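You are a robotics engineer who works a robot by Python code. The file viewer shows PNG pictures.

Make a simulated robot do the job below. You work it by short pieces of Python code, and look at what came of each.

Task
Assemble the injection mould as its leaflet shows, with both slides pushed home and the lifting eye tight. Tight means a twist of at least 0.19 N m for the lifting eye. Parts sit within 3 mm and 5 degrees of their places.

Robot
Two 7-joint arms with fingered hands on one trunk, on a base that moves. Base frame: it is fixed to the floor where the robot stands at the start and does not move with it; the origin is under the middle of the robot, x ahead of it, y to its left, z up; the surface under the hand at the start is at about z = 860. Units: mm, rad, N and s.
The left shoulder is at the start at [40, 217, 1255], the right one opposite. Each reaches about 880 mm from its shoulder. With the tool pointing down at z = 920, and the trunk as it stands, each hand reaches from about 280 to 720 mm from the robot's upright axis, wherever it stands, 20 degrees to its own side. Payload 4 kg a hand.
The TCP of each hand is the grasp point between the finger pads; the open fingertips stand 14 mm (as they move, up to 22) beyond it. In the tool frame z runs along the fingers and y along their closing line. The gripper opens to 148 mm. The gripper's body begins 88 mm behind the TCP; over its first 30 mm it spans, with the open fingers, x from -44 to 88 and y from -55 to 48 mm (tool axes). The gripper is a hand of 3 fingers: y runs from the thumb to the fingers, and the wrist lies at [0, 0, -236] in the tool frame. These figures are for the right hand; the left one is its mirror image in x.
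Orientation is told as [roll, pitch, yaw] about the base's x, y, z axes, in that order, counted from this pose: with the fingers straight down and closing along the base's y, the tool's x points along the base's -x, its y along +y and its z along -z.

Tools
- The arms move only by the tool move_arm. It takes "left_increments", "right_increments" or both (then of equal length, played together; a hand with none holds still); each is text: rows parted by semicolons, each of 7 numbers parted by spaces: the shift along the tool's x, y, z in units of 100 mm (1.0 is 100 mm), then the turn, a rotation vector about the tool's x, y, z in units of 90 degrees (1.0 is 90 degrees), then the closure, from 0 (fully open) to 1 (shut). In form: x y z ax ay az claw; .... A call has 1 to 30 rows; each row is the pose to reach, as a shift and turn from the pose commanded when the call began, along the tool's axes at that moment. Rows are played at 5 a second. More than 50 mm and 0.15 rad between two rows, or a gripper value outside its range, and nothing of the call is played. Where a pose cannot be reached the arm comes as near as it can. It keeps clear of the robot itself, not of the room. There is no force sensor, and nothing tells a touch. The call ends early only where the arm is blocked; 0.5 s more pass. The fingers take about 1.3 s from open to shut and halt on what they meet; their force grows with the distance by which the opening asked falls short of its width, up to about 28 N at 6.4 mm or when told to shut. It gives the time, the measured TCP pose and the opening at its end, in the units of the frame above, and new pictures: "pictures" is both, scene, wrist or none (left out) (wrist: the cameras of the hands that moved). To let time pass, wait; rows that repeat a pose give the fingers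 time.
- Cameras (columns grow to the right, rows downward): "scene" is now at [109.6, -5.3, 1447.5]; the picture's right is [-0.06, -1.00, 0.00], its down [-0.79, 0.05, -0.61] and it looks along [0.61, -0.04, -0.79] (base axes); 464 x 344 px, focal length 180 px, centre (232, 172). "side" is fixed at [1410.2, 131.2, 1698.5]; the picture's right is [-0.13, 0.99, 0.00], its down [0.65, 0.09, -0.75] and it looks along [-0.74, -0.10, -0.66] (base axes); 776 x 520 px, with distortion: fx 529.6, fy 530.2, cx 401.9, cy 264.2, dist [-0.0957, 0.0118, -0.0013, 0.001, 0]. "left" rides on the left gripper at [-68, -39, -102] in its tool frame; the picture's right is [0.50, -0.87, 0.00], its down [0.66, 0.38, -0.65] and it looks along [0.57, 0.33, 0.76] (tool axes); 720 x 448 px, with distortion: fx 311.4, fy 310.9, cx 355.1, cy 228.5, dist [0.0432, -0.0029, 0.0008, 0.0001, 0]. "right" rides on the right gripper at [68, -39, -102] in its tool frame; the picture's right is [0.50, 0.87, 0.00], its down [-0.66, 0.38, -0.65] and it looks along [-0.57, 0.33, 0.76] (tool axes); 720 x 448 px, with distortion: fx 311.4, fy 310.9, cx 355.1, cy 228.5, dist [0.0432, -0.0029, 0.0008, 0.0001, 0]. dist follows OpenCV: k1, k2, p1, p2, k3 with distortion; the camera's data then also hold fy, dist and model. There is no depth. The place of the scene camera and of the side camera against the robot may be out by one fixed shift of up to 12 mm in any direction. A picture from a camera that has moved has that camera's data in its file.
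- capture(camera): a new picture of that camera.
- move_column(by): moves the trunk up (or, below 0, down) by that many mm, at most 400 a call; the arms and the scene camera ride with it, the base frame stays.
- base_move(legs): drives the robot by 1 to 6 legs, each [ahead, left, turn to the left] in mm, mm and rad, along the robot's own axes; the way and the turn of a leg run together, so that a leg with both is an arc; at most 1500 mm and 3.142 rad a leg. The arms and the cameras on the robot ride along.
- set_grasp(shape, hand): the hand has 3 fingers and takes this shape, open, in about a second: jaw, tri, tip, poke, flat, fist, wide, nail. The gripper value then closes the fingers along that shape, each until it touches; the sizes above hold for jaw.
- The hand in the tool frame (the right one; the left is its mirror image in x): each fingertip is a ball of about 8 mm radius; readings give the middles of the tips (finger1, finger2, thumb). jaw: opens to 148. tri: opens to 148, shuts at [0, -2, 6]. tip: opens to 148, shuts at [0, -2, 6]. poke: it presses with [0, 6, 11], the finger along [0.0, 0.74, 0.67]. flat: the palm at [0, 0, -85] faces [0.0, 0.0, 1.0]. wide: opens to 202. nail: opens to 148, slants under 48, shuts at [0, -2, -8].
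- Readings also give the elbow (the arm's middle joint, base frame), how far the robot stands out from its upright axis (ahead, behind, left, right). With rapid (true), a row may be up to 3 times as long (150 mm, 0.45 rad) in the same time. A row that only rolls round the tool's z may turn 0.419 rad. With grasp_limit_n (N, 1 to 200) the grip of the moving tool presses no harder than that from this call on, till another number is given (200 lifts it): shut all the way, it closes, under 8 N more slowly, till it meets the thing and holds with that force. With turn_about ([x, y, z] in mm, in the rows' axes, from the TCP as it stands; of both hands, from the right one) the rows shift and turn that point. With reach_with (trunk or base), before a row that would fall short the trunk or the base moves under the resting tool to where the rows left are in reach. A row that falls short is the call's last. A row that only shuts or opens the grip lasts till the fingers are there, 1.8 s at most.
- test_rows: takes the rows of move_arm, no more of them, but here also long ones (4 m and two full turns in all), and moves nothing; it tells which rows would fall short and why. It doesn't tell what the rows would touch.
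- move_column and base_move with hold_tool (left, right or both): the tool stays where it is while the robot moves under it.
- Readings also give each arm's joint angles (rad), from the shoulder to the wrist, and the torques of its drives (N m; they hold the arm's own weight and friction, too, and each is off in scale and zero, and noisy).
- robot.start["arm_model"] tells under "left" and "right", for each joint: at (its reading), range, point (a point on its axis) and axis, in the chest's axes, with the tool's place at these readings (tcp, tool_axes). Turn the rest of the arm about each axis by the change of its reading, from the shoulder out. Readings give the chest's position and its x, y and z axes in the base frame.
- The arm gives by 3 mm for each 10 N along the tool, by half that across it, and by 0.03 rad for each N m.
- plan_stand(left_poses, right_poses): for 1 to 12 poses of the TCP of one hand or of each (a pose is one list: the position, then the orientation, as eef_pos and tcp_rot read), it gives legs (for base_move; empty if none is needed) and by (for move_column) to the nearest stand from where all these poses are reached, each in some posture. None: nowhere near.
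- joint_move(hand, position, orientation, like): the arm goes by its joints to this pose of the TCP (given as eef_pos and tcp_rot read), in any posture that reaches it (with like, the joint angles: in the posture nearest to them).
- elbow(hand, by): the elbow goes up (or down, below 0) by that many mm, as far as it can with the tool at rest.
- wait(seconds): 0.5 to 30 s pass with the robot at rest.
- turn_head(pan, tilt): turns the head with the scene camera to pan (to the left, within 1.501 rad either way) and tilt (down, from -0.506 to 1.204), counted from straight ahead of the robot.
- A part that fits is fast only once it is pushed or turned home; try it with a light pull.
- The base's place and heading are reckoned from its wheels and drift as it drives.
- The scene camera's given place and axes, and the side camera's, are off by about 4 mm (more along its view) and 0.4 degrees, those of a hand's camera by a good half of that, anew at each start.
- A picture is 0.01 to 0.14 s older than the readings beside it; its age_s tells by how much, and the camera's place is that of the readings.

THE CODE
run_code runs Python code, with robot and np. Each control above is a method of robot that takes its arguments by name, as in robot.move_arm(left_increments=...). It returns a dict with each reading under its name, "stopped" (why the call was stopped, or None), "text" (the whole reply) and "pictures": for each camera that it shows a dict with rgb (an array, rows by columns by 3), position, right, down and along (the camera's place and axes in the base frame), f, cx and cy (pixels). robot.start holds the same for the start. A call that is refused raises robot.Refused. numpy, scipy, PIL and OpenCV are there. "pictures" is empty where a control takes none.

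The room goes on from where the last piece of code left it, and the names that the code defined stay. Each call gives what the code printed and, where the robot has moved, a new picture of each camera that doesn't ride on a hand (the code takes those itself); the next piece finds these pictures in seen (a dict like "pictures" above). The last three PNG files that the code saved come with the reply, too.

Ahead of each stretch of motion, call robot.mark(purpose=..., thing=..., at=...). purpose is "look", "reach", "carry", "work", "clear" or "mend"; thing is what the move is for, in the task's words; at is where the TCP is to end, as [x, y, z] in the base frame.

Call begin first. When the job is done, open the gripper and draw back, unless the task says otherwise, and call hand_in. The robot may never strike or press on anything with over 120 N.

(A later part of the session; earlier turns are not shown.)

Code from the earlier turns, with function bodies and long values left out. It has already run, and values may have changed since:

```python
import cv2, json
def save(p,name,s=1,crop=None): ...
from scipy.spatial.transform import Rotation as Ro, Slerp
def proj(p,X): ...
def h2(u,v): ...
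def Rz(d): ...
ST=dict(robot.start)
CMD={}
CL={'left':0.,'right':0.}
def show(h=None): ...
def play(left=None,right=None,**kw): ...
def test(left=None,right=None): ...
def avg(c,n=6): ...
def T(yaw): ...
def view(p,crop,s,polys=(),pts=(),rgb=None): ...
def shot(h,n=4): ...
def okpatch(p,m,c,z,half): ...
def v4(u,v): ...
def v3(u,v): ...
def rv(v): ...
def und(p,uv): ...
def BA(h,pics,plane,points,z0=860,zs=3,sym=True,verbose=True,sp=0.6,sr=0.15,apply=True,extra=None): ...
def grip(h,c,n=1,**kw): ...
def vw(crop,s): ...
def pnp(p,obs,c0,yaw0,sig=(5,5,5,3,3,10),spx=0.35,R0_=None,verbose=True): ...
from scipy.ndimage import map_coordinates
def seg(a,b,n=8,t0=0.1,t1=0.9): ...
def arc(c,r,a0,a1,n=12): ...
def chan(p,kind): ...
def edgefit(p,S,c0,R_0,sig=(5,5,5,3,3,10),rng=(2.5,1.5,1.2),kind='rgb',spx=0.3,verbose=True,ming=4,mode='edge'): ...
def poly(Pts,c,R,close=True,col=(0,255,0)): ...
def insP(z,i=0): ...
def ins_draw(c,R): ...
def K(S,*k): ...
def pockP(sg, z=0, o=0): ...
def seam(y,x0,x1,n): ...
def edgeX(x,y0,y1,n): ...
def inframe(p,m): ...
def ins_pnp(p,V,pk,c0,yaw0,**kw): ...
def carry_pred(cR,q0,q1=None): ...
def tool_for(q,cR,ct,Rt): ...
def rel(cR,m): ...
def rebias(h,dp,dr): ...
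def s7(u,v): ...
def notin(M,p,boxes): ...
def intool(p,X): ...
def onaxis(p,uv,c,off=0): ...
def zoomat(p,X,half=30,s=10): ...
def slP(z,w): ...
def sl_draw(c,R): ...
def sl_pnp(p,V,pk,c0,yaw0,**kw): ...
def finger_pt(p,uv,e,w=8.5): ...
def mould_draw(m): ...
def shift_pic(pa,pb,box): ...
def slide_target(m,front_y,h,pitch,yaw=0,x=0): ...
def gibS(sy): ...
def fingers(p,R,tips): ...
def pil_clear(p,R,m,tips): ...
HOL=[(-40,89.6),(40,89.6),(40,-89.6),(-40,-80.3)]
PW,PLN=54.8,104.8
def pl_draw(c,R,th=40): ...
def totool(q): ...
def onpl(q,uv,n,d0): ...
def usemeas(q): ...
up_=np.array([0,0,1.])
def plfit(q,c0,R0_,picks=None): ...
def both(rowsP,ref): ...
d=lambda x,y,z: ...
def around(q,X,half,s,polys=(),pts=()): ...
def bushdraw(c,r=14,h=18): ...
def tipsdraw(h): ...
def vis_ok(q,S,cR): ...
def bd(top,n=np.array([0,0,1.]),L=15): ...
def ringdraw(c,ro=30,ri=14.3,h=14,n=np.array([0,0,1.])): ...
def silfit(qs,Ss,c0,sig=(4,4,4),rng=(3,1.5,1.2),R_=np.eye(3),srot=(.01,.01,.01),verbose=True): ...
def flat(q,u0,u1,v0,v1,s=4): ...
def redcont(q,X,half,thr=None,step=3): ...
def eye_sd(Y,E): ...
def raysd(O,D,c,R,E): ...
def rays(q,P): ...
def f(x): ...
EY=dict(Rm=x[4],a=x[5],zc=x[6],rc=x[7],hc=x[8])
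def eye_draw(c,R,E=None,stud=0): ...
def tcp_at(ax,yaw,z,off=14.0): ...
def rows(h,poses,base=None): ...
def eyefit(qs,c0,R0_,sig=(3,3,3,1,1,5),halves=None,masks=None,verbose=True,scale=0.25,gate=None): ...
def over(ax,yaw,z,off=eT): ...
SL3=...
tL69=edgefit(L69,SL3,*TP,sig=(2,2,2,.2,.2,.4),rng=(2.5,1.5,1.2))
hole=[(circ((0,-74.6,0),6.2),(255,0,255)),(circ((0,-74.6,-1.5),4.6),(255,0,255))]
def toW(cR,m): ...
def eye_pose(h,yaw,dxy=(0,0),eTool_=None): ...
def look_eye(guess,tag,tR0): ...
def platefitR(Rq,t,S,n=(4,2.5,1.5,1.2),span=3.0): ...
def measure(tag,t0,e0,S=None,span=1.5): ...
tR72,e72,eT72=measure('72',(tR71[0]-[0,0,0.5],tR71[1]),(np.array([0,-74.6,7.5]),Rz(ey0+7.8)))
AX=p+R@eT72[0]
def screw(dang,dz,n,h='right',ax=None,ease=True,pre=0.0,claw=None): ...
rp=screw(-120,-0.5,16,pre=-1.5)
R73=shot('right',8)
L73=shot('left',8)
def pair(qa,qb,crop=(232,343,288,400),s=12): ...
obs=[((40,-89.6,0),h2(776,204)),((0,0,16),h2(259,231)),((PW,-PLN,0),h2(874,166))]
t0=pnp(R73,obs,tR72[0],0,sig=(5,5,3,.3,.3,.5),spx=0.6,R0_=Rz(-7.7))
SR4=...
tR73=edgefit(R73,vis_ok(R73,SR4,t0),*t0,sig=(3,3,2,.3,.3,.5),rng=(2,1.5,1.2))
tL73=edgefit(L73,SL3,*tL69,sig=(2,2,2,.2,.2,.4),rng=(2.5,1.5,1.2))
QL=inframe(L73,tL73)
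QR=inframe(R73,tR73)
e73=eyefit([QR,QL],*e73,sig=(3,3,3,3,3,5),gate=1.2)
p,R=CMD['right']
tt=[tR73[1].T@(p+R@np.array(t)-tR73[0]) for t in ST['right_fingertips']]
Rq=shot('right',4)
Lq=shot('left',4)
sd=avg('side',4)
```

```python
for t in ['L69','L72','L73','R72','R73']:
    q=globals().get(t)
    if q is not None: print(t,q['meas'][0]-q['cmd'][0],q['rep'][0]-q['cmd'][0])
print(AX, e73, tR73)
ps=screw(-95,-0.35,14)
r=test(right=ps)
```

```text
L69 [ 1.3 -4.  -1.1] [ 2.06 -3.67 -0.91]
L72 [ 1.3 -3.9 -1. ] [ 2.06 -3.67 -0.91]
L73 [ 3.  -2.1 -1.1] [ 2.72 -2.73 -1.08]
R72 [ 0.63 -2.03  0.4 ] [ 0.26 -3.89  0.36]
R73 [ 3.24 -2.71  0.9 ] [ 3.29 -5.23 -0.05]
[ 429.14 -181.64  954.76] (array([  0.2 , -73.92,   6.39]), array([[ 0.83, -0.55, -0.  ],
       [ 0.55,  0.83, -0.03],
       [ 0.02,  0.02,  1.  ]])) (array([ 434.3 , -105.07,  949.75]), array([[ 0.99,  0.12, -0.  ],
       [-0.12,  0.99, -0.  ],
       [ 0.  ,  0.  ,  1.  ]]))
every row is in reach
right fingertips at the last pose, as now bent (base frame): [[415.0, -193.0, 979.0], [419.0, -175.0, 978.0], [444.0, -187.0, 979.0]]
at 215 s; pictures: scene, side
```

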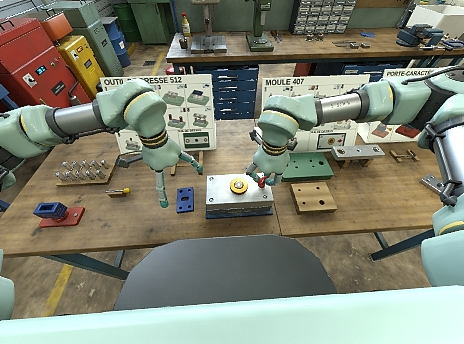

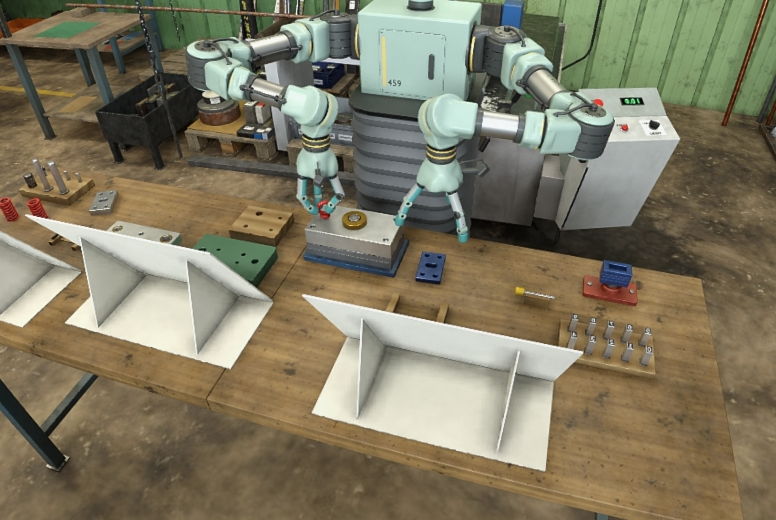

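```python
robot.mark(purpose='work',thing='lifting eye',at=[float(x) for x in ps[-1][0]])
r=play(right=ps)
show('right');print(ST['right_fingertips'],ST['right_joint torques'])
Rq,Lq,tL=look_eye(None,'74',None)
tL74=tL
save(Rq['rgb'],'a.png');pair(L73,L74)
```

```text
right pos [ 415.2 -182.4  983. ] rpy [2.46, 3.78, 73.11] w 27.6 cmd-meas [ 3.34  4.17 -0.25] q [1.46, 0.55, -1.54, 2.04, -2.3, 2.04, 0.97] elb [340.4, -432.7, 1217.6]
t 218.5 stopped None base [29.1, -3.8, -0.138] chest [33.1, -6.3, 1251.1]
[[15.0, 1.8, 4.8], [-4.2, 2.6, 4.5], [-0.1, -25.2, 2.9]] [11.97, 0.24, 6.02, 0.09, -1.4, -1.83, 0.07]
shot right cmd [ 418.54 -178.23  982.75] meas-cmd [-3.34 -4.17  0.25] pic-cmd [-2.68 -4.86 -0.19] rot [-0.02, 0.22, 0.01] [-0.05, 0.19, 0.09] w 27.6
shot left cmd [ 470.   90. 1010.] meas-cmd [ 0.8 -3.7 -0.3] pic-cmd [ 1.84 -2.21 -0.83] rot [0.08, 0.08, -0.07] [0.05, 0.18, -0.11] w 147.6
at 218 s; pictures: scene, side, a.png, b.png
```

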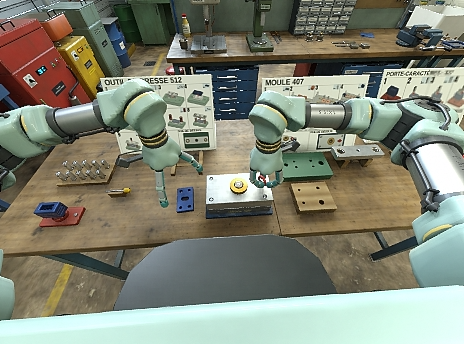

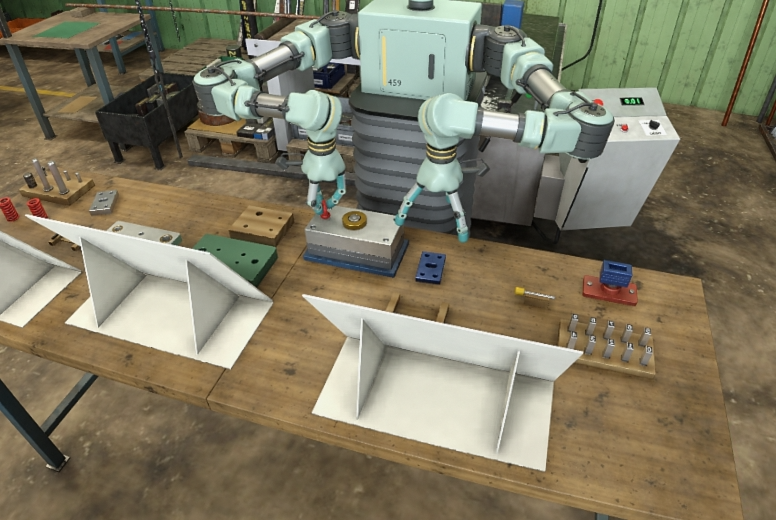

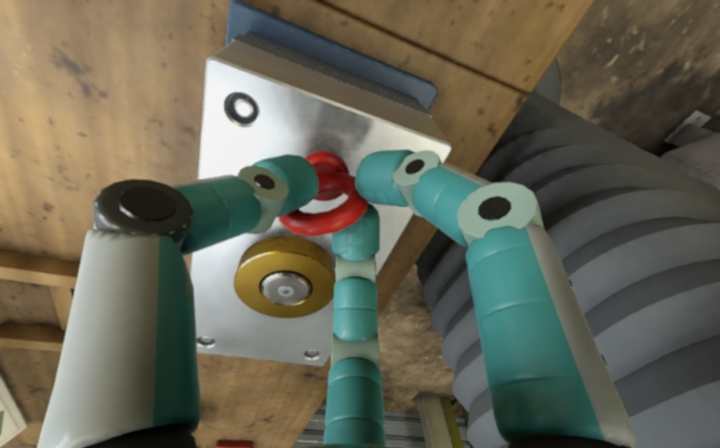

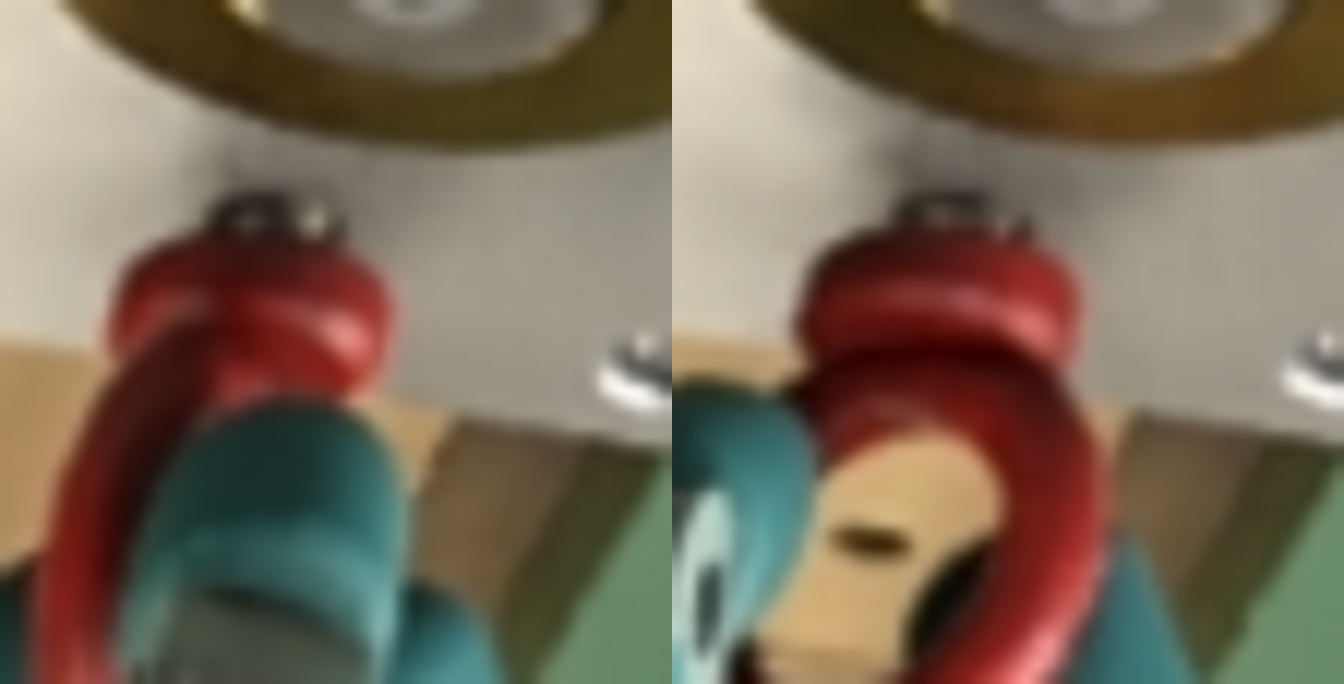

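```python
def all_plate_samples():
    S=[]
    for x in(-PW,PW):
        for y in np.linspace(-PLN+4,PLN-4,30): S.append((np.array([x,y,0.]),np.array([0,1.,0])))
    for y in(-PLN,PLN):
        for x in np.linspace(-PW+4,PW-4,18): S.append((np.array([x,y,0.]),np.array([1.,0,0])))
    for x,y in HOL:
        for a in np.linspace(0,2*np.pi,10,endpoint=False): S.append((np.array([x+7.1*np.cos(a),y+7.1*np.sin(a),0.]),np.array([-np.sin(a),np.cos(a),0])))
    return S
SALL=all_plate_samples()
def unmasked(q,t,polys,S=SALL):
    m=np.zeros((448,720),np.uint8)
    for p_ in polys: cv2.fillPoly(m,[np.array(p_,np.int32)],1)
    X=np.array([s[0] for s in S])@t[1].T+t[0];uv=proj(q,X);z=(X-q['position'])@q['along']
    return [s for s,u,zz in zip(S,uv,z) if zz>20 and 5<u[0]<715 and 5<u[1]<443 and not m[int(u[1]),int(u[0])]]
HM=[[(30,448),(85,190),(120,170),(230,168),(260,148),(350,145),(420,143),(445,160),(545,190),(645,448),(470,448),(460,250),(385,210),(392,448),(318,448),(325,240),(275,225),(200,260),(208,448)]]
t0=(np.array([434.3,-105.07,949.75])+[3,-1,0],tR73[1])
# the plate through the measured hand
Rm_=dict(R74)
S5=unmasked(R74,t0,HM);print(len(S5))
save(view(R74,(120,0,600,400),2.5,pl_draw(*t0)),'a.png')
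```

```text
73
at 218 s; pictures: a.png
```

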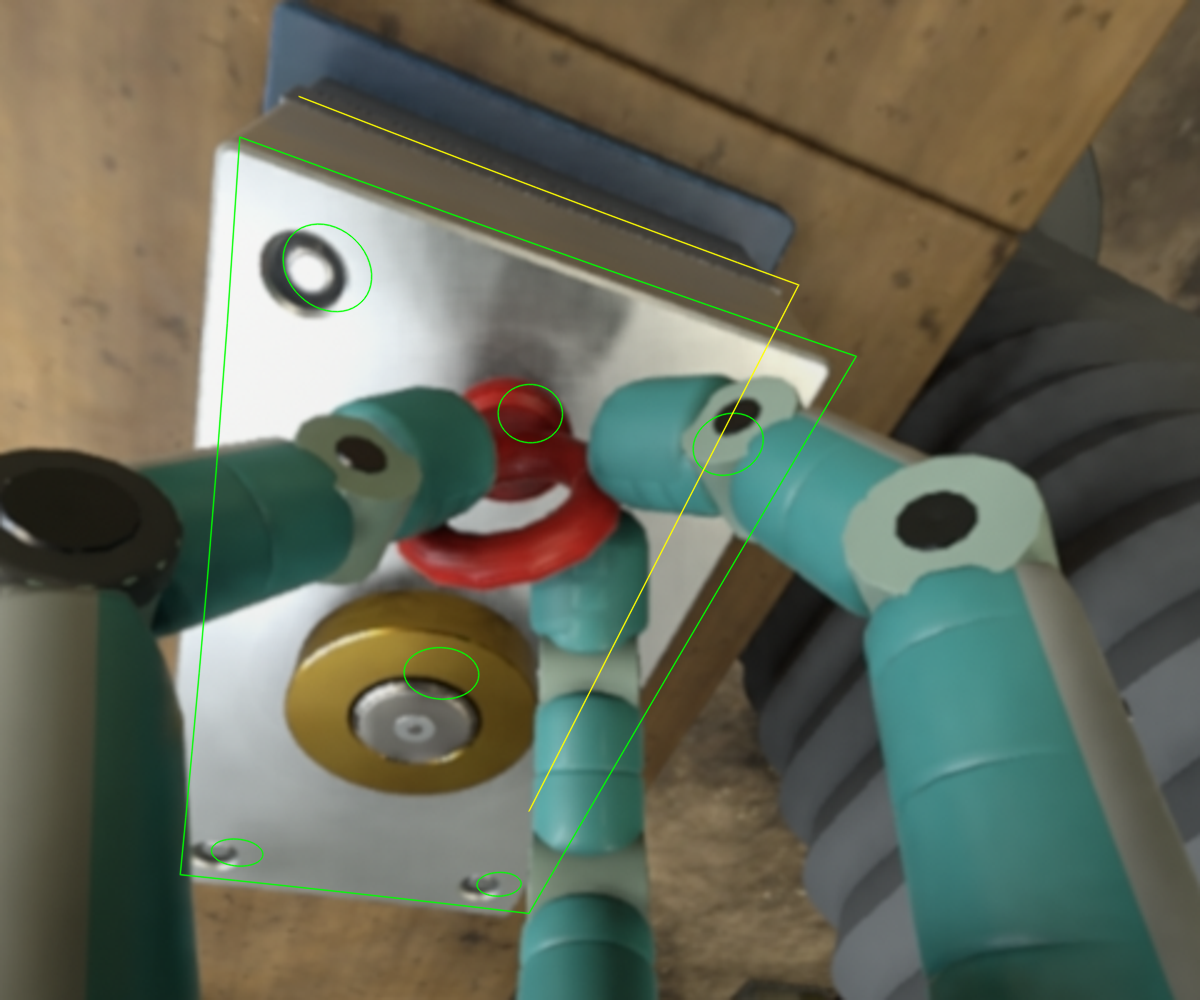

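```python
t0=(np.array([441.5,-103.3,950.0]),tR73[1])
S5=unmasked(R74,t0,HM)
tR74=platefitR(R74,t0,S5,span=1.5)
tR74=edgefit(R74,S5,*tR74,sig=(3,3,2,.5,.5,.6),rng=(2.5,1.5,1.2))
QL=inframe(L74,tL74);QR=inframe(R74,tR74)
e0=(e73[0],Rz(-95)@e73[1])
e=eyefit([QR,QL],*e0,sig=(3,3,3,3,3,8),gate=3,verbose=False)
e74=eyefit([QR,QL],*e,sig=(3,3,3,3,3,5),gate=1.2)
save(view(R74,(120,0,600,400),2.5,pl_draw(*tR74)+eye_draw(*toW(e74,tR74))),'a.png');save(view(QL,(220,335,290,415),12,eye_draw(*e74,stud=9.3)+hole),'b.png')
print(toW(e74,tR74)[0], tR74[0]+tR74[1]@[0,-74.6,0])
```

```text
plate [ 442.18 -103.91  950.04] [ 0.31 -0.17 -7.92] score 49.3/69
fit c [442.2, -103.9, 950.02] rpy [0.31, -0.15, -7.93] sd [0.06, 0.06, 0.1, 0.05, 0.11, 0.05] n 61 / 69 rms 0.25
eye base [  0.26 -74.88   6.2 ] ring centre [ -0.09 -74.44  28.98] rpy [  0.23  -1.41 -61.08] sd [0.06 0.06 0.07 0.18 0.25 0.4 ] med [0.12, 0.35] [130, 131]
[ 432.1  -178.13  955.82] [ 431.91 -177.79  949.62]
at 218 s; pictures: a.png, b.png
```

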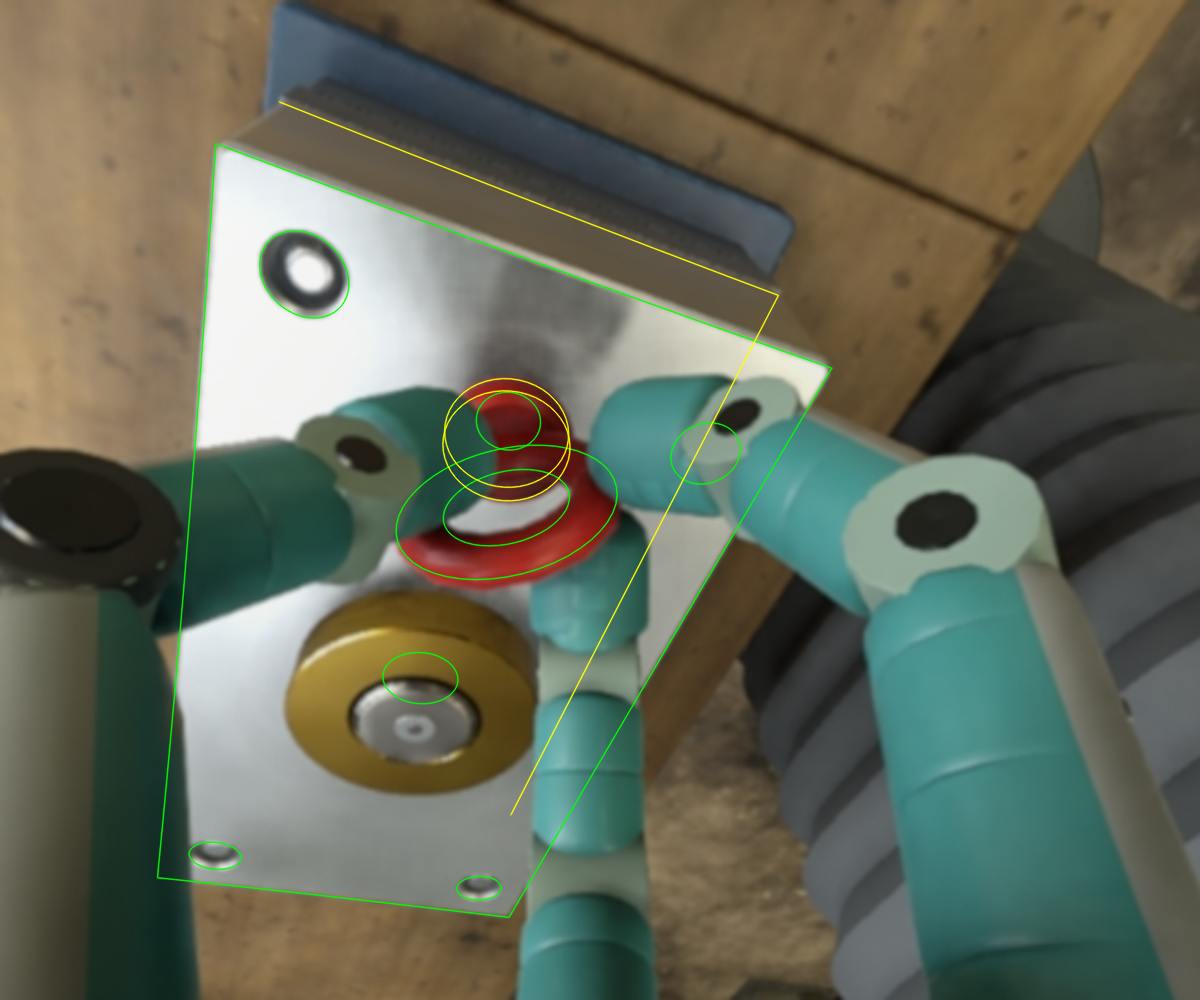

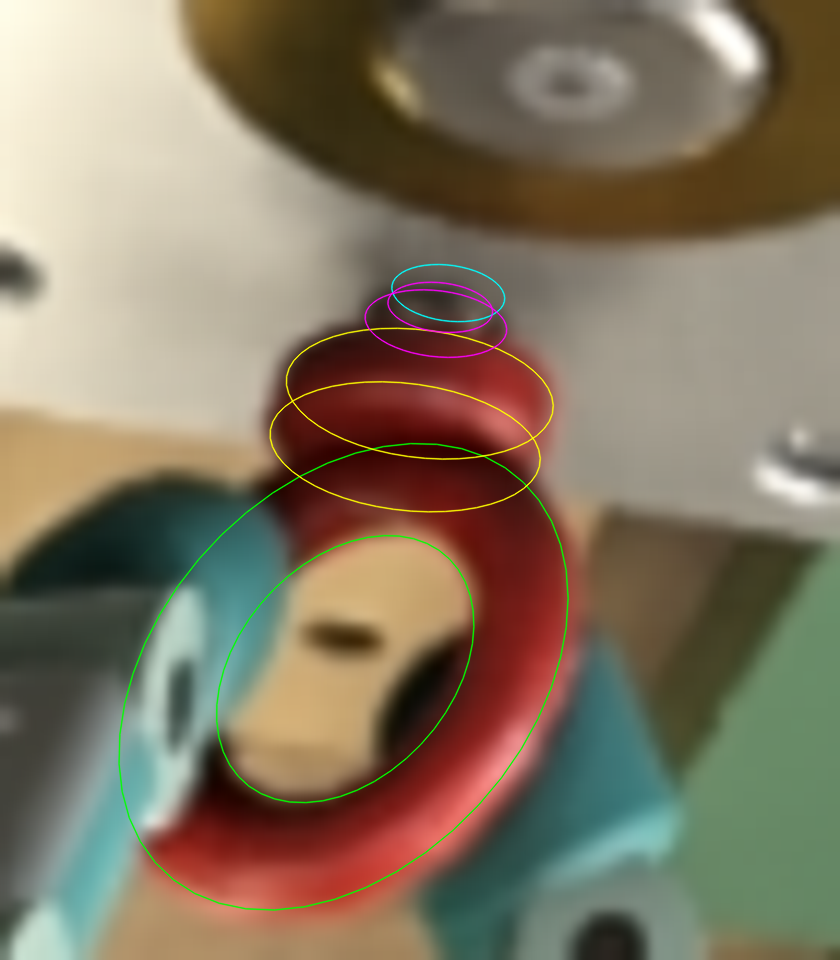

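```python
eW=toW(e74,tR74);p,R=CMD['right']
print('eye in tool',R.T@(eW[0]+eW[1][:,2]*22.8-p))
for f in ST['right_fingertips']:
    X=eW[1].T@(p+R@np.array(f)-eW[0]);rr=np.hypot(X[1],X[2]-22.8);print(X,'dist',np.hypot(rr-14.53,X[0]))
print(ST["right joints allow a turn about the tool's z of"])
print(robot.start['arm_model']['right']['joints'][-1] if 'joints' in robot.start['arm_model']['right'] else robot.start['arm_model']['right'])

# quasi-static plane model: ring locked, hand overruns clockwise
def simdrive(Paz,r,d,F,kt=(50,0.7,0.7),kr=6.0,ka=6.7,mu=0.5,err=(0,0),th0=75,th1=-45,Rc=11.3):
    # finger azimuths relative to hand yaw: thumb -90, fA 30, fB 150 ; pair P, Q=P+120 ; eye axis at azimuth Paz+60, distance d
    az=np.radians([-90,30,150]);ax=np.radians(Paz+60)
    s=np.zeros((3,2));u=np.zeros(2);ft=np.zeros(3);out=[];prev=None
    for th in np.arange(th0,th1,-0.25):
        # pair line (P->Q) makes angle th (counter-clockwise) with ring plane (x axis)
        yaw=np.radians(th)-(ax+np.pi/2)
        er=np.c_[np.cos(az+yaw),np.sin(az+yaw)];et=np.c_[-er[:,1],er[:,0]]
        c=-d*np.array([np.cos(ax+yaw),np.sin(ax+yaw)])+np.array(err)
        for it in range(150):
            X=c+u+er*(r+s[:,:1])+et*s[:,1:]
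            Y=np.c_[np.clip(X[:,0],-14.5,14.5),np.zeros(3)];Y[:,0]=np.where(np.abs(X[:,0])<7,X[:,0],np.sign(X[:,0])*14.5)
            dv=X-Y;L=np.linalg.norm(dv,axis=1);n=dv/L[:,None];t=np.c_[-n[:,1],n[:,0]]
            N=np.clip(Rc-L,0,None)*20*(np.abs(X[:,0])>=7)
            if prev is None: prev=X.copy()
            f_t=np.clip(ft-10*((X-prev)*t).sum(1),-mu*N,mu*N)
            Fc=n*N[:,None]+t*f_t[:,None]
            gr=(Fc*er).sum(1)-np.clip(kr*s[:,0],-F,F);gt=(Fc*et).sum(1)-np.array(kt)*s[:,1];gu=Fc.sum(0)-ka*u
            s[:,0]+=gr/70;s[:,1]+=gt/(70+np.array(kt));u+=gu/150
        ft=f_t;prev=X.copy();Pc=X-n*8
        out.append((th,np.sum(Pc[:,0]*Fc[:,1]-Pc[:,1]*Fc[:,0])/1000,np.linalg.norm(Fc.sum(0)),*N,*s[:,0],*s[:,1]))
    return np.array(out)
np.set_printoptions(linewidth=200,precision=2,suppress=True)
for name,Paz in(('P=thumb,Q=fA',-90),('P=fA,Q=fB',30),('P=fB,Q=thumb',150)):
    o=simdrive(Paz,19.5,10,16);print(name);print(o[100::40])
```

```text
eye in tool [ -4.55 -12.63   3.36]
[  6.55 -23.44  23.26] dist 11.061453347906365
[ -9.08 -12.28  22.58] dist 9.357344153051883
[11.24  7.19 22.75] dist 13.418080454544485
[2.443, -4.189]
{'at': [1.86977, 0.6648, -1.23342, 2.16264, -1.94273, 2.3459, 2.31116], 'range': [[-1.15192, 2.96706], [-0.40143, 2.56563], [-2.56563, 2.56563], [0.03491, 2.51327], [-2.86234, 2.86234], [-2.86234, 2.86234], [-3.00197, 3.00197]], 'point': [[34.3, -146.4, 1.0], [34.3, -216.6, 1.0], [116.6, -284.2, 26.7], [322.4, -419.6, 101.6], [345.2, -337.1, 140.1], [337.6, -155.7, 192.2], [338.1, -155.7, 137.2]], 'axis': [[0.0, -1.0, 0.0], [0.2988, 0.0, -0.9543], [0.751, -0.617, 0.2351], [-0.4769, -0.2606, 0.8395], [-0.04, 0.9605, 0.2754], [-0.5783, 0.6413, -0.5044], [0.0086, 0.0012, -1.0]], 'slides': [False, False, False, False, False, False,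 False], 'tcp': [339.7, -155.4, -43.5], 'tool_axes': [[-1.0, 0.0025, -0.0086], [0.0025, 1.0, 0.0012], [0.0086, 0.0012, -1.0]]}
P=thumb,Q=fA
[[ 50.     0.     0.     0.     0.     0.     0.     0.     0.     0.     0.     0.  ]
 [ 40.     0.03   1.86   1.91   0.25   0.     0.21  -0.02   0.     0.03   0.36   0.  ]
 [ 30.     0.23  10.16  11.71   2.63   0.     1.19  -0.2    0.     0.22   3.84   0.  ]
 [ 20.     0.44  18.9   21.67   4.83   0.     2.15  -0.3    0.     0.41   7.27   0.  ]
 [ 10.     0.41  13.67  18.18   6.37   0.     5.11  -0.29   0.     0.25   9.29   0.  ]
 [  0.     0.33  11.31  15.06   7.48   0.     6.82  -0.59   0.     0.1   10.84   0.  ]
 [-10.     0.23  12.38  14.31   8.19   0.     7.06  -0.53   0.    -0.    12.27   0.  ]
 [-20.     0.06  18.3   16.33   8.56   0.     4.3   -0.43   0.    -0.18  13.15   0.  ]
 [-30.    -0.06  13.16   9.87   7.47   0.     0.91   0.14   0.    -0.19  11.86   0.  ]
 [-40.    -0.09   4.91   2.63   6.15   0.     0.21   0.96   0.    -0.05   5.6    0.  ]]
P=fA,Q=fB
[[ 50.     0.     0.     0.     0.     0.     0.     0.     0.     0.     0.     0.  ]
 [ 40.     0.02   0.82   0.     0.95   0.16   0.     0.15  -0.01   0.     0.52   0.23]
 [ 30.     0.1    3.25   0.     4.86   2.11   0.     0.75  -0.19   0.     3.17   2.96]
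 [ 20.     0.17   4.36   0.     7.43   3.96   0.     1.11  -0.35   0.     5.94   5.54]
 [ 10.     0.22   4.11   0.     8.93   5.47   0.     1.25  -0.43   0.     8.69   7.91]
 [  0.     0.25   3.33   0.     9.72   6.49   0.     1.17  -0.36   0.    11.28   9.89]
 [-10.     0.25   5.14   0.    10.23   6.98   0.     0.9   -0.12   0.    13.61  11.1 ]
 [-20.     0.22   9.98   0.    10.9    7.     0.     0.41   0.29   0.    15.61  10.9 ]
 [-30.     0.15  16.65   0.    12.17   6.22   0.    -0.37   0.86   0.    17.11   6.74]
 [-40.     0.23  16.76   0.    15.72   0.     0.    -1.66   0.     0.    19.27   0.  ]]
P=fB,Q=thumb
[[ 50.     0.     0.     0.     0.     0.     0.     0.     0.     0.     0.     0.  ]
 [ 40.     0.04   0.55   1.47   0.     1.35  -0.04   0.     0.22   0.03   0.     0.63]
 [ 30.     0.39  10.26  18.35   0.     9.07  -0.71   0.     1.53   0.36   0.     4.65]
 [ 20.     0.6   19.75  30.95   0.    10.95  -1.85   0.     1.72   0.58   0.     9.38]
 [ 10.     0.7   26.25  37.79   0.    10.74  -4.23   0.     1.3    0.69   0.    13.08]
 [  0.     0.54  19.92  26.55   0.    10.02  -9.26   0.     0.42   0.49   0.    14.88]
 [-10.     0.4   10.14  18.1    0.    11.91 -13.15   0.    -0.86   0.2    0.    15.52]
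 [-20.     0.49  67.67  75.12   0.     9.53 -11.65   0.    -0.64  -0.37   0.    16.39]
 [-30.     0.09  19.24   4.61   0.    13.41   0.41   0.     1.38  -0.09   0.    16.49]
 [-40.     0.18  14.27   0.     0.    14.14   0.     0.     0.65  -0.     0.    19.62]]
at 218 s; pictures: none, as the robot has not moved
```

```python
ps=screw(-105,-0.35,15)
r=test(right=ps)
if 'every row' in r['text']:
    robot.mark(purpose='work',thing='lifting eye',at=[float(x) for x in ps[-1][0]])
    r=play(right=ps)
    show('right');print(ST['right_fingertips'],ST['right_joint torques'],ST["right joints allow a turn about the tool's z of"])
    Rq,Lq,tL75=look_eye(None,'75',None)
    save(Rq['rgb'],'a.png');save(np.hstack([view(q,(232,343,288,400),8) for q in(L72,L73,L74,L75)]),'b.png')
```

```text
every row is in reach
right fingertips at the last pose, as now bent (base frame): [[424.0, -164.0, 978.0], [441.0, -173.0, 978.0], [423.0, -195.0, 978.0]]
right pos [ 434.6 -168.8  983.6] rpy [2.18, 4.07, -31.86] w 27.7 cmd-meas [ 0.58 -3.5  -1.2 ] q [1.21, 0.55, -1.19, 2.0, -2.54, 2.27, 2.55] elb [319.0, -429.8, 1147.9]
t 221.9 stopped None base [29.2, -3.8, -0.136] chest [32.2, -2.7, 1250.5]
[[16.2, 0.9, 5.1], [-2.9, 2.0, 3.6], [-0.1, -25.2, 2.9]] [12.75, 8.2, 5.01, 0.05, -2.16, -0.6, -0.01] [0.698, -5.934]
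shot right cmd [ 435.18 -172.3   982.4 ] meas-cmd [-0.58  3.5   1.2 ] pic-cmd [-0.88  0.29  0.64] rot [0.13, 0.35, 0.07] [0.22, 0.4, 0.03] w 27.7
shot left cmd [ 470.   90. 1010.] meas-cmd [ 1.7 -1.8  0. ] pic-cmd [ 2.38 -1.44 -0.34] rot [-0.08, 0.16, -0.07] [-0.06, 0.04, -0.19] w 147.6
at 222 s; pictures: scene, side, a.png, b.png
```

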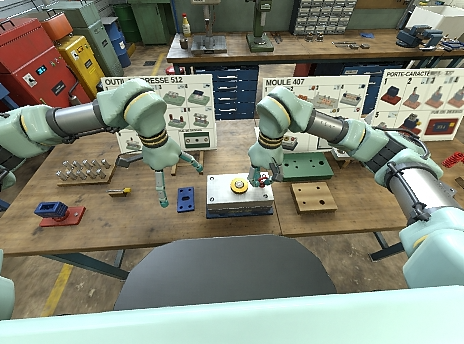

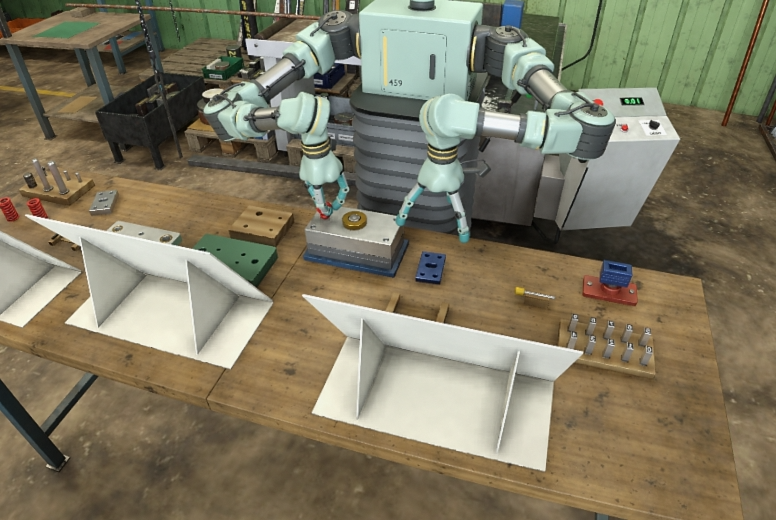

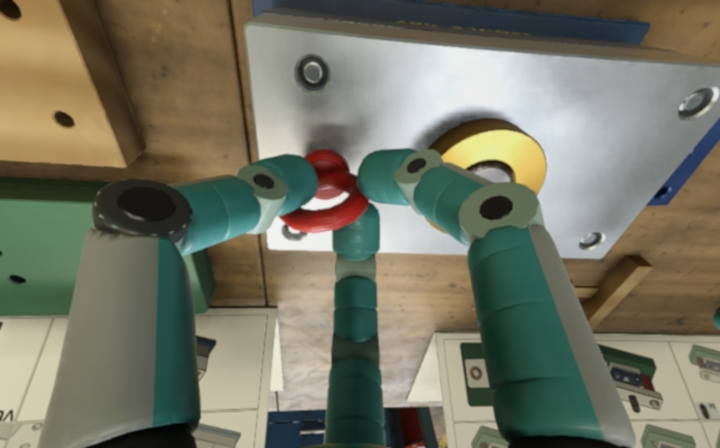

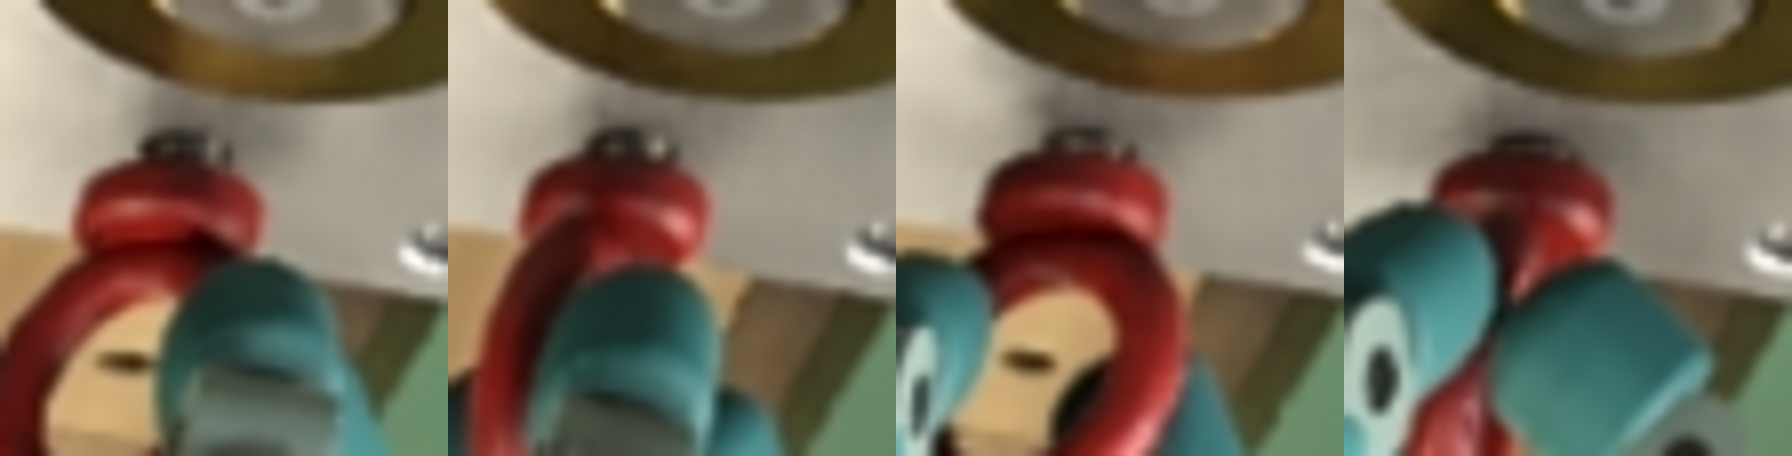

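```python
def fitall(tag,e0,t0,mask,span=3.0):
    Rq=globals()['R'+tag];Lq=globals()['L'+tag];tL=globals()['tL'+tag]
    S=unmasked(Rq,t0,mask)
    tR=platefitR(Rq,t0,S,span=span)
    tR=edgefit(Rq,S,*tR,sig=(3,3,2,.5,.5,.6),rng=(2.5,1.5,1.2))
    QL=inframe(Lq,tL);QR=inframe(Rq,tR)
    e=eyefit([QR,QL],*e0,sig=(3,3,3,3,3,8),gate=3,verbose=False)
    e=eyefit([QR,QL],*e,sig=(3,3,3,3,3,5),gate=1.2)
    save(view(Rq,(120,0,600,400),2.5,pl_draw(*tR)+eye_draw(*toW(e,tR))),'a.png');save(view(QL,(220,335,290,415),12,eye_draw(*e,stud=9.3)+hole),'b.png')
    print('hole in CMD frame',tR[0]+tR[1]@[0,-74.6,0])
    globals()['tR'+tag]=tR;globals()['e'+tag]=e
fitall('75',(e74[0]-[0,0,0.6],Rz(-105)@e74[1]),(np.array([439.,-108.5,949.5]),tR74[1]),HM)
# collar edge against the hole's rim in the left camera, plate frame
def collar_h(Lq,tL):
    Q=inframe(Lq,tL);cam=Q['position'];u=cam[:2]-np.array([0,-74.6]);u/=np.linalg.norm(u);v=np.array([-u[1],u[0]])
    im=Q['rgb'].astype(float);red=im[...,0]-0.5*(im[...,1]+im[...,2]);out=[]
    for a in np.radians([-50,-40,-30,30,40,50]):
        xy=np.array([0,-74.6])+11.55*(np.cos(a)*u+np.sin(a)*v);zs=np.arange(-4,12,0.1)
        uv=proj(Q,np.c_[np.tile(xy,(len(zs),1)),zs]);g=map_coordinates(red,[uv[:,1],uv[:,0]],order=1);g=np.gradient(g)
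        rr=map_coordinates(red/(im.sum(2)+30),[uv[:,1],uv[:,0]],order=1);th=rr.max()/2;j=np.argmax(rr>th);out.append(zs[j])
    return np.array(out)
for t in('72','73','74','75'):
    tl=edgefit(globals()['L'+t],SL3,*tL69,sig=(2,2,2,.2,.2,.4),rng=(2.5,1.5,1.2),verbose=False)
    o=collar_h(globals()['L'+t],tl);print(t,o,o.mean())
```

```text
plate [ 442.16 -111.11  948.75] [-0.11 -0.38 -7.93] score 59.3/90
fit c [442.16, -111.1, 948.76] rpy [-0.12, -0.38, -7.93] sd [0.02, 0.05, 0.07, 0.04, 0.07, 0.02] n 82 / 90 rms 0.30
eye base [ -0.72 -74.96   5.96] ring centre [ -0.39 -74.4   28.73] rpy [   1.22   -1.12 -168.26] sd [0.07 0.1  0.1  0.39 0.18 0.48] med [0.13, 0.27] [106, 75]
hole in CMD frame [ 431.86 -184.99  948.92]
72 [6.4 6.4 6.4 6.8 7.  7.2] 6.700000000000009
73 [6.  6.  5.9 6.3 6.6 6.7] 6.25000000000001
74 [5.6 5.5 5.4 6.4 6.5 6.9] 6.050000000000009
75 [5.8 5.7 5.5 5.5 5.9 6. ] 5.733333333333342
at 222 s; pictures: a.png, b.png
```

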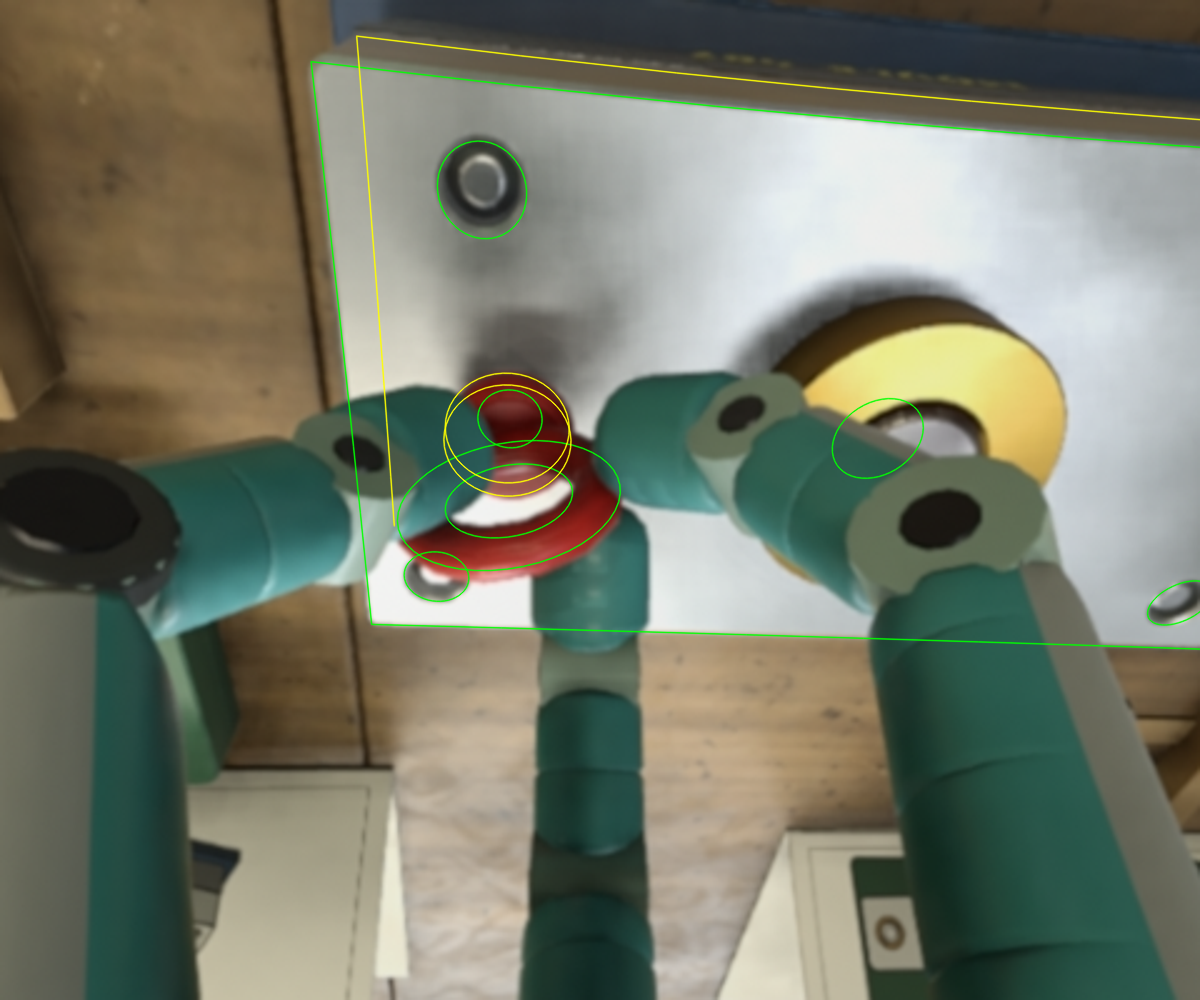

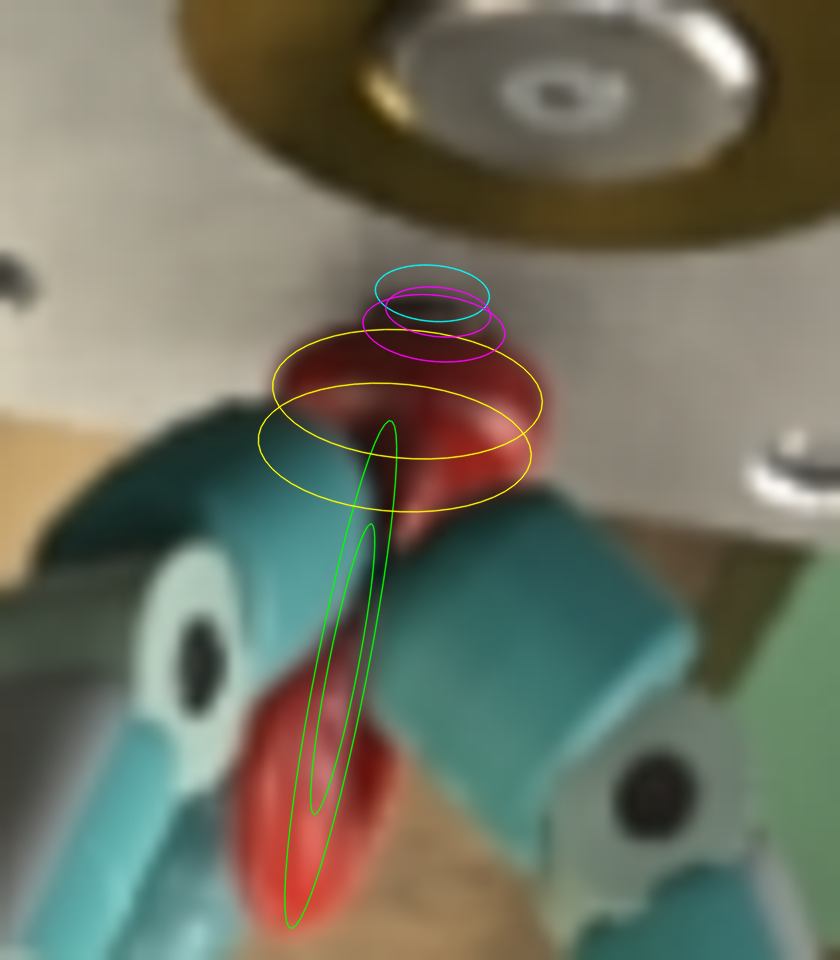

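```python
def sim2(r,axaz,d,F,yaw0,dy=-70,kt=(50,0.7,0.7),kr=6.0,ka=6.7,mu=0.5,err=(0,0),Rc=11.3,r0=30):
    # ring along x, locked; hand yaw from yaw0 clockwise; closes first
    az=np.radians([-90,30,150]);ax=np.radians(axaz)
    s=np.zeros((3,2));u=np.zeros(2);ft=np.zeros(3);out=[];prev=None
    seq=[(yaw0,rr) for rr in np.linspace(r0,r,40)]+[(y,r) for y in np.arange(yaw0,yaw0+dy,-0.5)]
    for k,(yw,rr) in enumerate(seq):
        yaw=np.radians(yw)
        er=np.c_[np.cos(az+yaw),np.sin(az+yaw)];et=np.c_[-er[:,1],er[:,0]]
        c=-d*np.array([np.cos(ax+yaw),np.sin(ax+yaw)])+np.array(err)
        for it in range(120):
            X=c+u+er*(rr+s[:,:1])+et*s[:,1:]
            Y=np.c_[np.sign(X[:,0])*14.5,np.zeros(3)]
            dv=X-Y;L=np.linalg.norm(dv,axis=1);n=dv/L[:,None];t=np.c_[-n[:,1],n[:,0]]
            N=np.clip(Rc-L,0,None)*20
            if prev is None: prev=X.copy()
            f_t=np.clip(ft-10*((X-prev)*t).sum(1),-mu*N,mu*N)
            Fc=n*N[:,None]+t*f_t[:,None]
            gr=(Fc*er).sum(1)-np.clip(kr*s[:,0],-F,F);gt=(Fc*et).sum(1)-np.array(kt)*s[:,1];gu=Fc.sum(0)-ka*u
            s[:,0]+=gr/50;s[:,1]+=gt/(50+np.array(kt));u+=gu/120
        ft=f_t;prev=X.copy();Pc=X-n*8
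        if k>=40: out.append((yaw0-yw,np.sum(Pc[:,0]*Fc[:,1]-Pc[:,1]*Fc[:,0])/1000,np.linalg.norm(Fc.sum(0)),*N,*s[:,0],*s[:,1]))
    return np.array(out)
for yaw0,nm in((0,'thumb in hole'),(60,'fA in hole'),(120,'fB in hole')):
    for r_,F in((19,10),(19,28)):
        for err in((0,0),(2.5,0),(-2.5,0),(0,2.5),(0,-2.5)):
            o=sim2(r_,0,0,F,yaw0,err=err);print(nm,r_,F,err,'T',o[:100:10,1],'side max %.0f'%o[:,2].max())
```

```text
thumb in hole 19 10 (0, 0) T [0.   0.03 0.05 0.06 0.07 0.09 0.1  0.11 0.12 0.13] side max 18
thumb in hole 19 10 (2.5, 0) T [-0.01  0.03  0.04  0.05  0.06  0.07  0.08  0.09  0.09  0.09] side max 23
thumb in hole 19 10 (-2.5, 0) T [0.01 0.03 0.04 0.06 0.08 0.09 0.11 0.13 0.14 0.16] side max 20
thumb in hole 19 10 (0, 2.5) T [0.   0.01 0.02 0.03 0.05 0.06 0.08 0.09 0.1  0.2 ] side max 30
thumb in hole 19 10 (0, -2.5) T [0.   0.03 0.06 0.08 0.1  0.11 0.13 0.14 0.14 0.14] side max 11
thumb in hole 19 28 (0, 0) T [0.   0.03 0.05 0.06 0.07 0.09 0.1  0.11 0.12 0.13] side max 18
thumb in hole 19 28 (2.5, 0) T [-0.01  0.03  0.04  0.05  0.06  0.07  0.08  0.09  0.09  0.09] side max 23
thumb in hole 19 28 (-2.5, 0) T [0.01 0.03 0.04 0.06 0.08 0.09 0.11 0.13 0.14 0.16] side max 20
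thumb in hole 19 28 (0, 2.5) T [0.   0.01 0.02 0.03 0.05 0.06 0.08 0.09 0.1  0.2 ] side max 30
thumb in hole 19 28 (0, -2.5) T [0.   0.03 0.06 0.08 0.1  0.11 0.13 0.14 0.14 0.14] side max 11
fA in hole 19 10 (0, 0) T [-0.03  0.03  0.05  0.06  0.07  0.09  0.1   0.11  0.12  0.13] side max 12
fA in hole 19 10 (2.5, 0) T [0.   0.03 0.04 0.06 0.08 0.09 0.11 0.13 0.14 0.16] side max 12
fA in hole 19 10 (-2.5, 0) T [-0.07  0.02  0.04  0.05  0.06  0.07  0.08  0.09  0.09  0.09] side max 9
fA in hole 19 10 (0, 2.5) T [-0.03 -0.02  0.03  0.08  0.1   0.11  0.13  0.14  0.14  0.14] side max 12
fA in hole 19 10 (0, -2.5) T [0.   0.01 0.02 0.03 0.05 0.06 0.08 0.09 0.1  0.13] side max 12
fA in hole 19 28 (0, 0) T [-0.03  0.03  0.05  0.06  0.07  0.09  0.1   0.11  0.12  0.13] side max 12
fA in hole 19 28 (2.5, 0) T [0.   0.03 0.04 0.06 0.08 0.09 0.11 0.13 0.14 0.16] side max 12
fA in hole 19 28 (-2.5, 0) T [-0.07  0.02  0.04  0.05  0.06  0.07  0.08  0.09  0.09  0.09] side max 9
fA in hole 19 28 (0, 2.5) T [-0.05 -0.03  0.03  0.08  0.1   0.11  0.13  0.14  0.14  0.14] side max 13
fA in hole 19 28 (0, -2.5) T [0.   0.01 0.02 0.03 0.05 0.06 0.08 0.09 0.1  0.13] side max 12
fB in hole 19 10 (0, 0) T [ 0.03  0.17  0.28  0.35  0.26  0.16  0.11  0.06  0.03 -0.01] side max 24
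fB in hole 19 10 (2.5, 0) T [-0.    0.11  0.15  0.17  0.18  0.15  0.11  0.07  0.04  0.  ] side max 14
fB in hole 19 10 (-2.5, 0) T [0.07 0.19 0.3  0.42 0.53 0.64 0.83 0.98 1.11 0.03] side max 65
fB in hole 19 10 (0, 2.5) T [0.   0.03 0.12 0.22 0.31 0.37 0.33 0.13 0.08 0.04] side max 26
fB in hole 19 10 (0, -2.5) T [ 0.03  0.2   0.27  0.18  0.13  0.09  0.05  0.02 -0.01 -0.05] side max 20
fB in hole 19 28 (0, 0) T [ 0.03  0.17  0.28  0.35  0.37  0.32  0.24  0.15  0.06 -0.01] side max 25
fB in hole 19 28 (2.5, 0) T [-0.    0.11  0.15  0.17  0.18  0.16  0.13  0.08  0.04  0.  ] side max 14
fB in hole 19 28 (-2.5, 0) T [0.07 0.19 0.3  0.42 0.53 0.64 0.83 0.98 1.11 1.23] side max 74
fB in hole 19 28 (0, 2.5) T [0.   0.03 0.12 0.22 0.31 0.37 0.37 0.3  0.2  0.1 ] side max 26
fB in hole 19 28 (0, -2.5) T [ 0.05  0.22  0.34  0.37  0.3   0.2   0.11  0.03 -0.02 -0.05] side max 26
at 222 s; pictures: none, as the robot has not moved
```

```python
AX2=np.array([429.2,-181.3,0.])
def clo(r): return 1-(r-8)/74
def hp(yaw,r,d,axaz,z,ax=None):
    ax=AX2 if ax is None else ax;a=np.radians(yaw+axaz)
    return (np.array([ax[0]-d*np.cos(a),ax[1]-d*np.sin(a),z]),T(yaw),clo(r))
def eased(a,b,step):
    n=int(np.ceil(abs(b-a)/step+1.4));wt=np.ones(n);wt[0]=wt[-1]=0.45;wt[1]=wt[-2]=0.85
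    return a+(b-a)*np.cumsum(wt)/wt.sum()
def tipsW(pose,tips=None):
    p,R,c=pose;r=8+74*(1-c)
    t=np.array([[0.866*r,0.5*r,6],[-0.866*r,0.5*r,6],[0,-r,6]]) if tips is None else tips
    return t@R.T+p
def ringd(X,c,az):
    u=np.array([np.cos(np.radians(az)),np.sin(np.radians(az)),0]);n=np.array([-u[1],u[0],0]);Y=X-c
    return np.hypot(np.hypot(Y@u,Y[:,2])-14.53,Y@n)-11.9
p0,Rc0=CMD['right']
RING=93.8;GAP=5.7;ZP=949.5
cE=np.array([AX2[0],AX2[1],ZP+GAP+22.8]);zT=cE[2]+6+1.5
lev=hp(-26,38,0,0,zT)
sl=Slerp([0,1],Ro.from_matrix([Rc0,lev[1]]))
rel=[(p0,Rc0,clo(24)),(p0+(lev[0]-p0)*0.25,sl(0.15).as_matrix(),clo(33)),(p0+(lev[0]-p0)*0.7,sl(0.5).as_matrix(),clo(38)),lev]
back=[hp(y,38,0,0,zT) for y in eased(-26,277,21)]
eWn=toW(e75,tR75);print(eWn[0])
for q in rel: print(ringd(tipsW(q),cE,RING),ringd(tipsW(q),eWn[0]+[0,0,22.8],RING))
print(min(ringd(tipsW(q),cE,RING).min() for q in back),len(back))
r=test(right=rel+back)
```

```text
[ 431.06 -185.23  954.87]
[ 4.76 19.26 -3.35] [ 9.06 16.99  0.19]
[12.05 27.07  3.37] [16.4  24.69  3.92]
[15.07 30.18 11.85] [19.32 27.5  11.  ]
[14.59 28.27 14.52] [18.61 25.84 13.17]
11.599877920571421 16
every row is in reach
right fingertips at the last pose, as now bent (base frame): [[430.0, -167.0, 980.0], [434.0, -185.0, 981.0], [406.0, -186.0, 982.0]]
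at 222 s; pictures: scene, side
```

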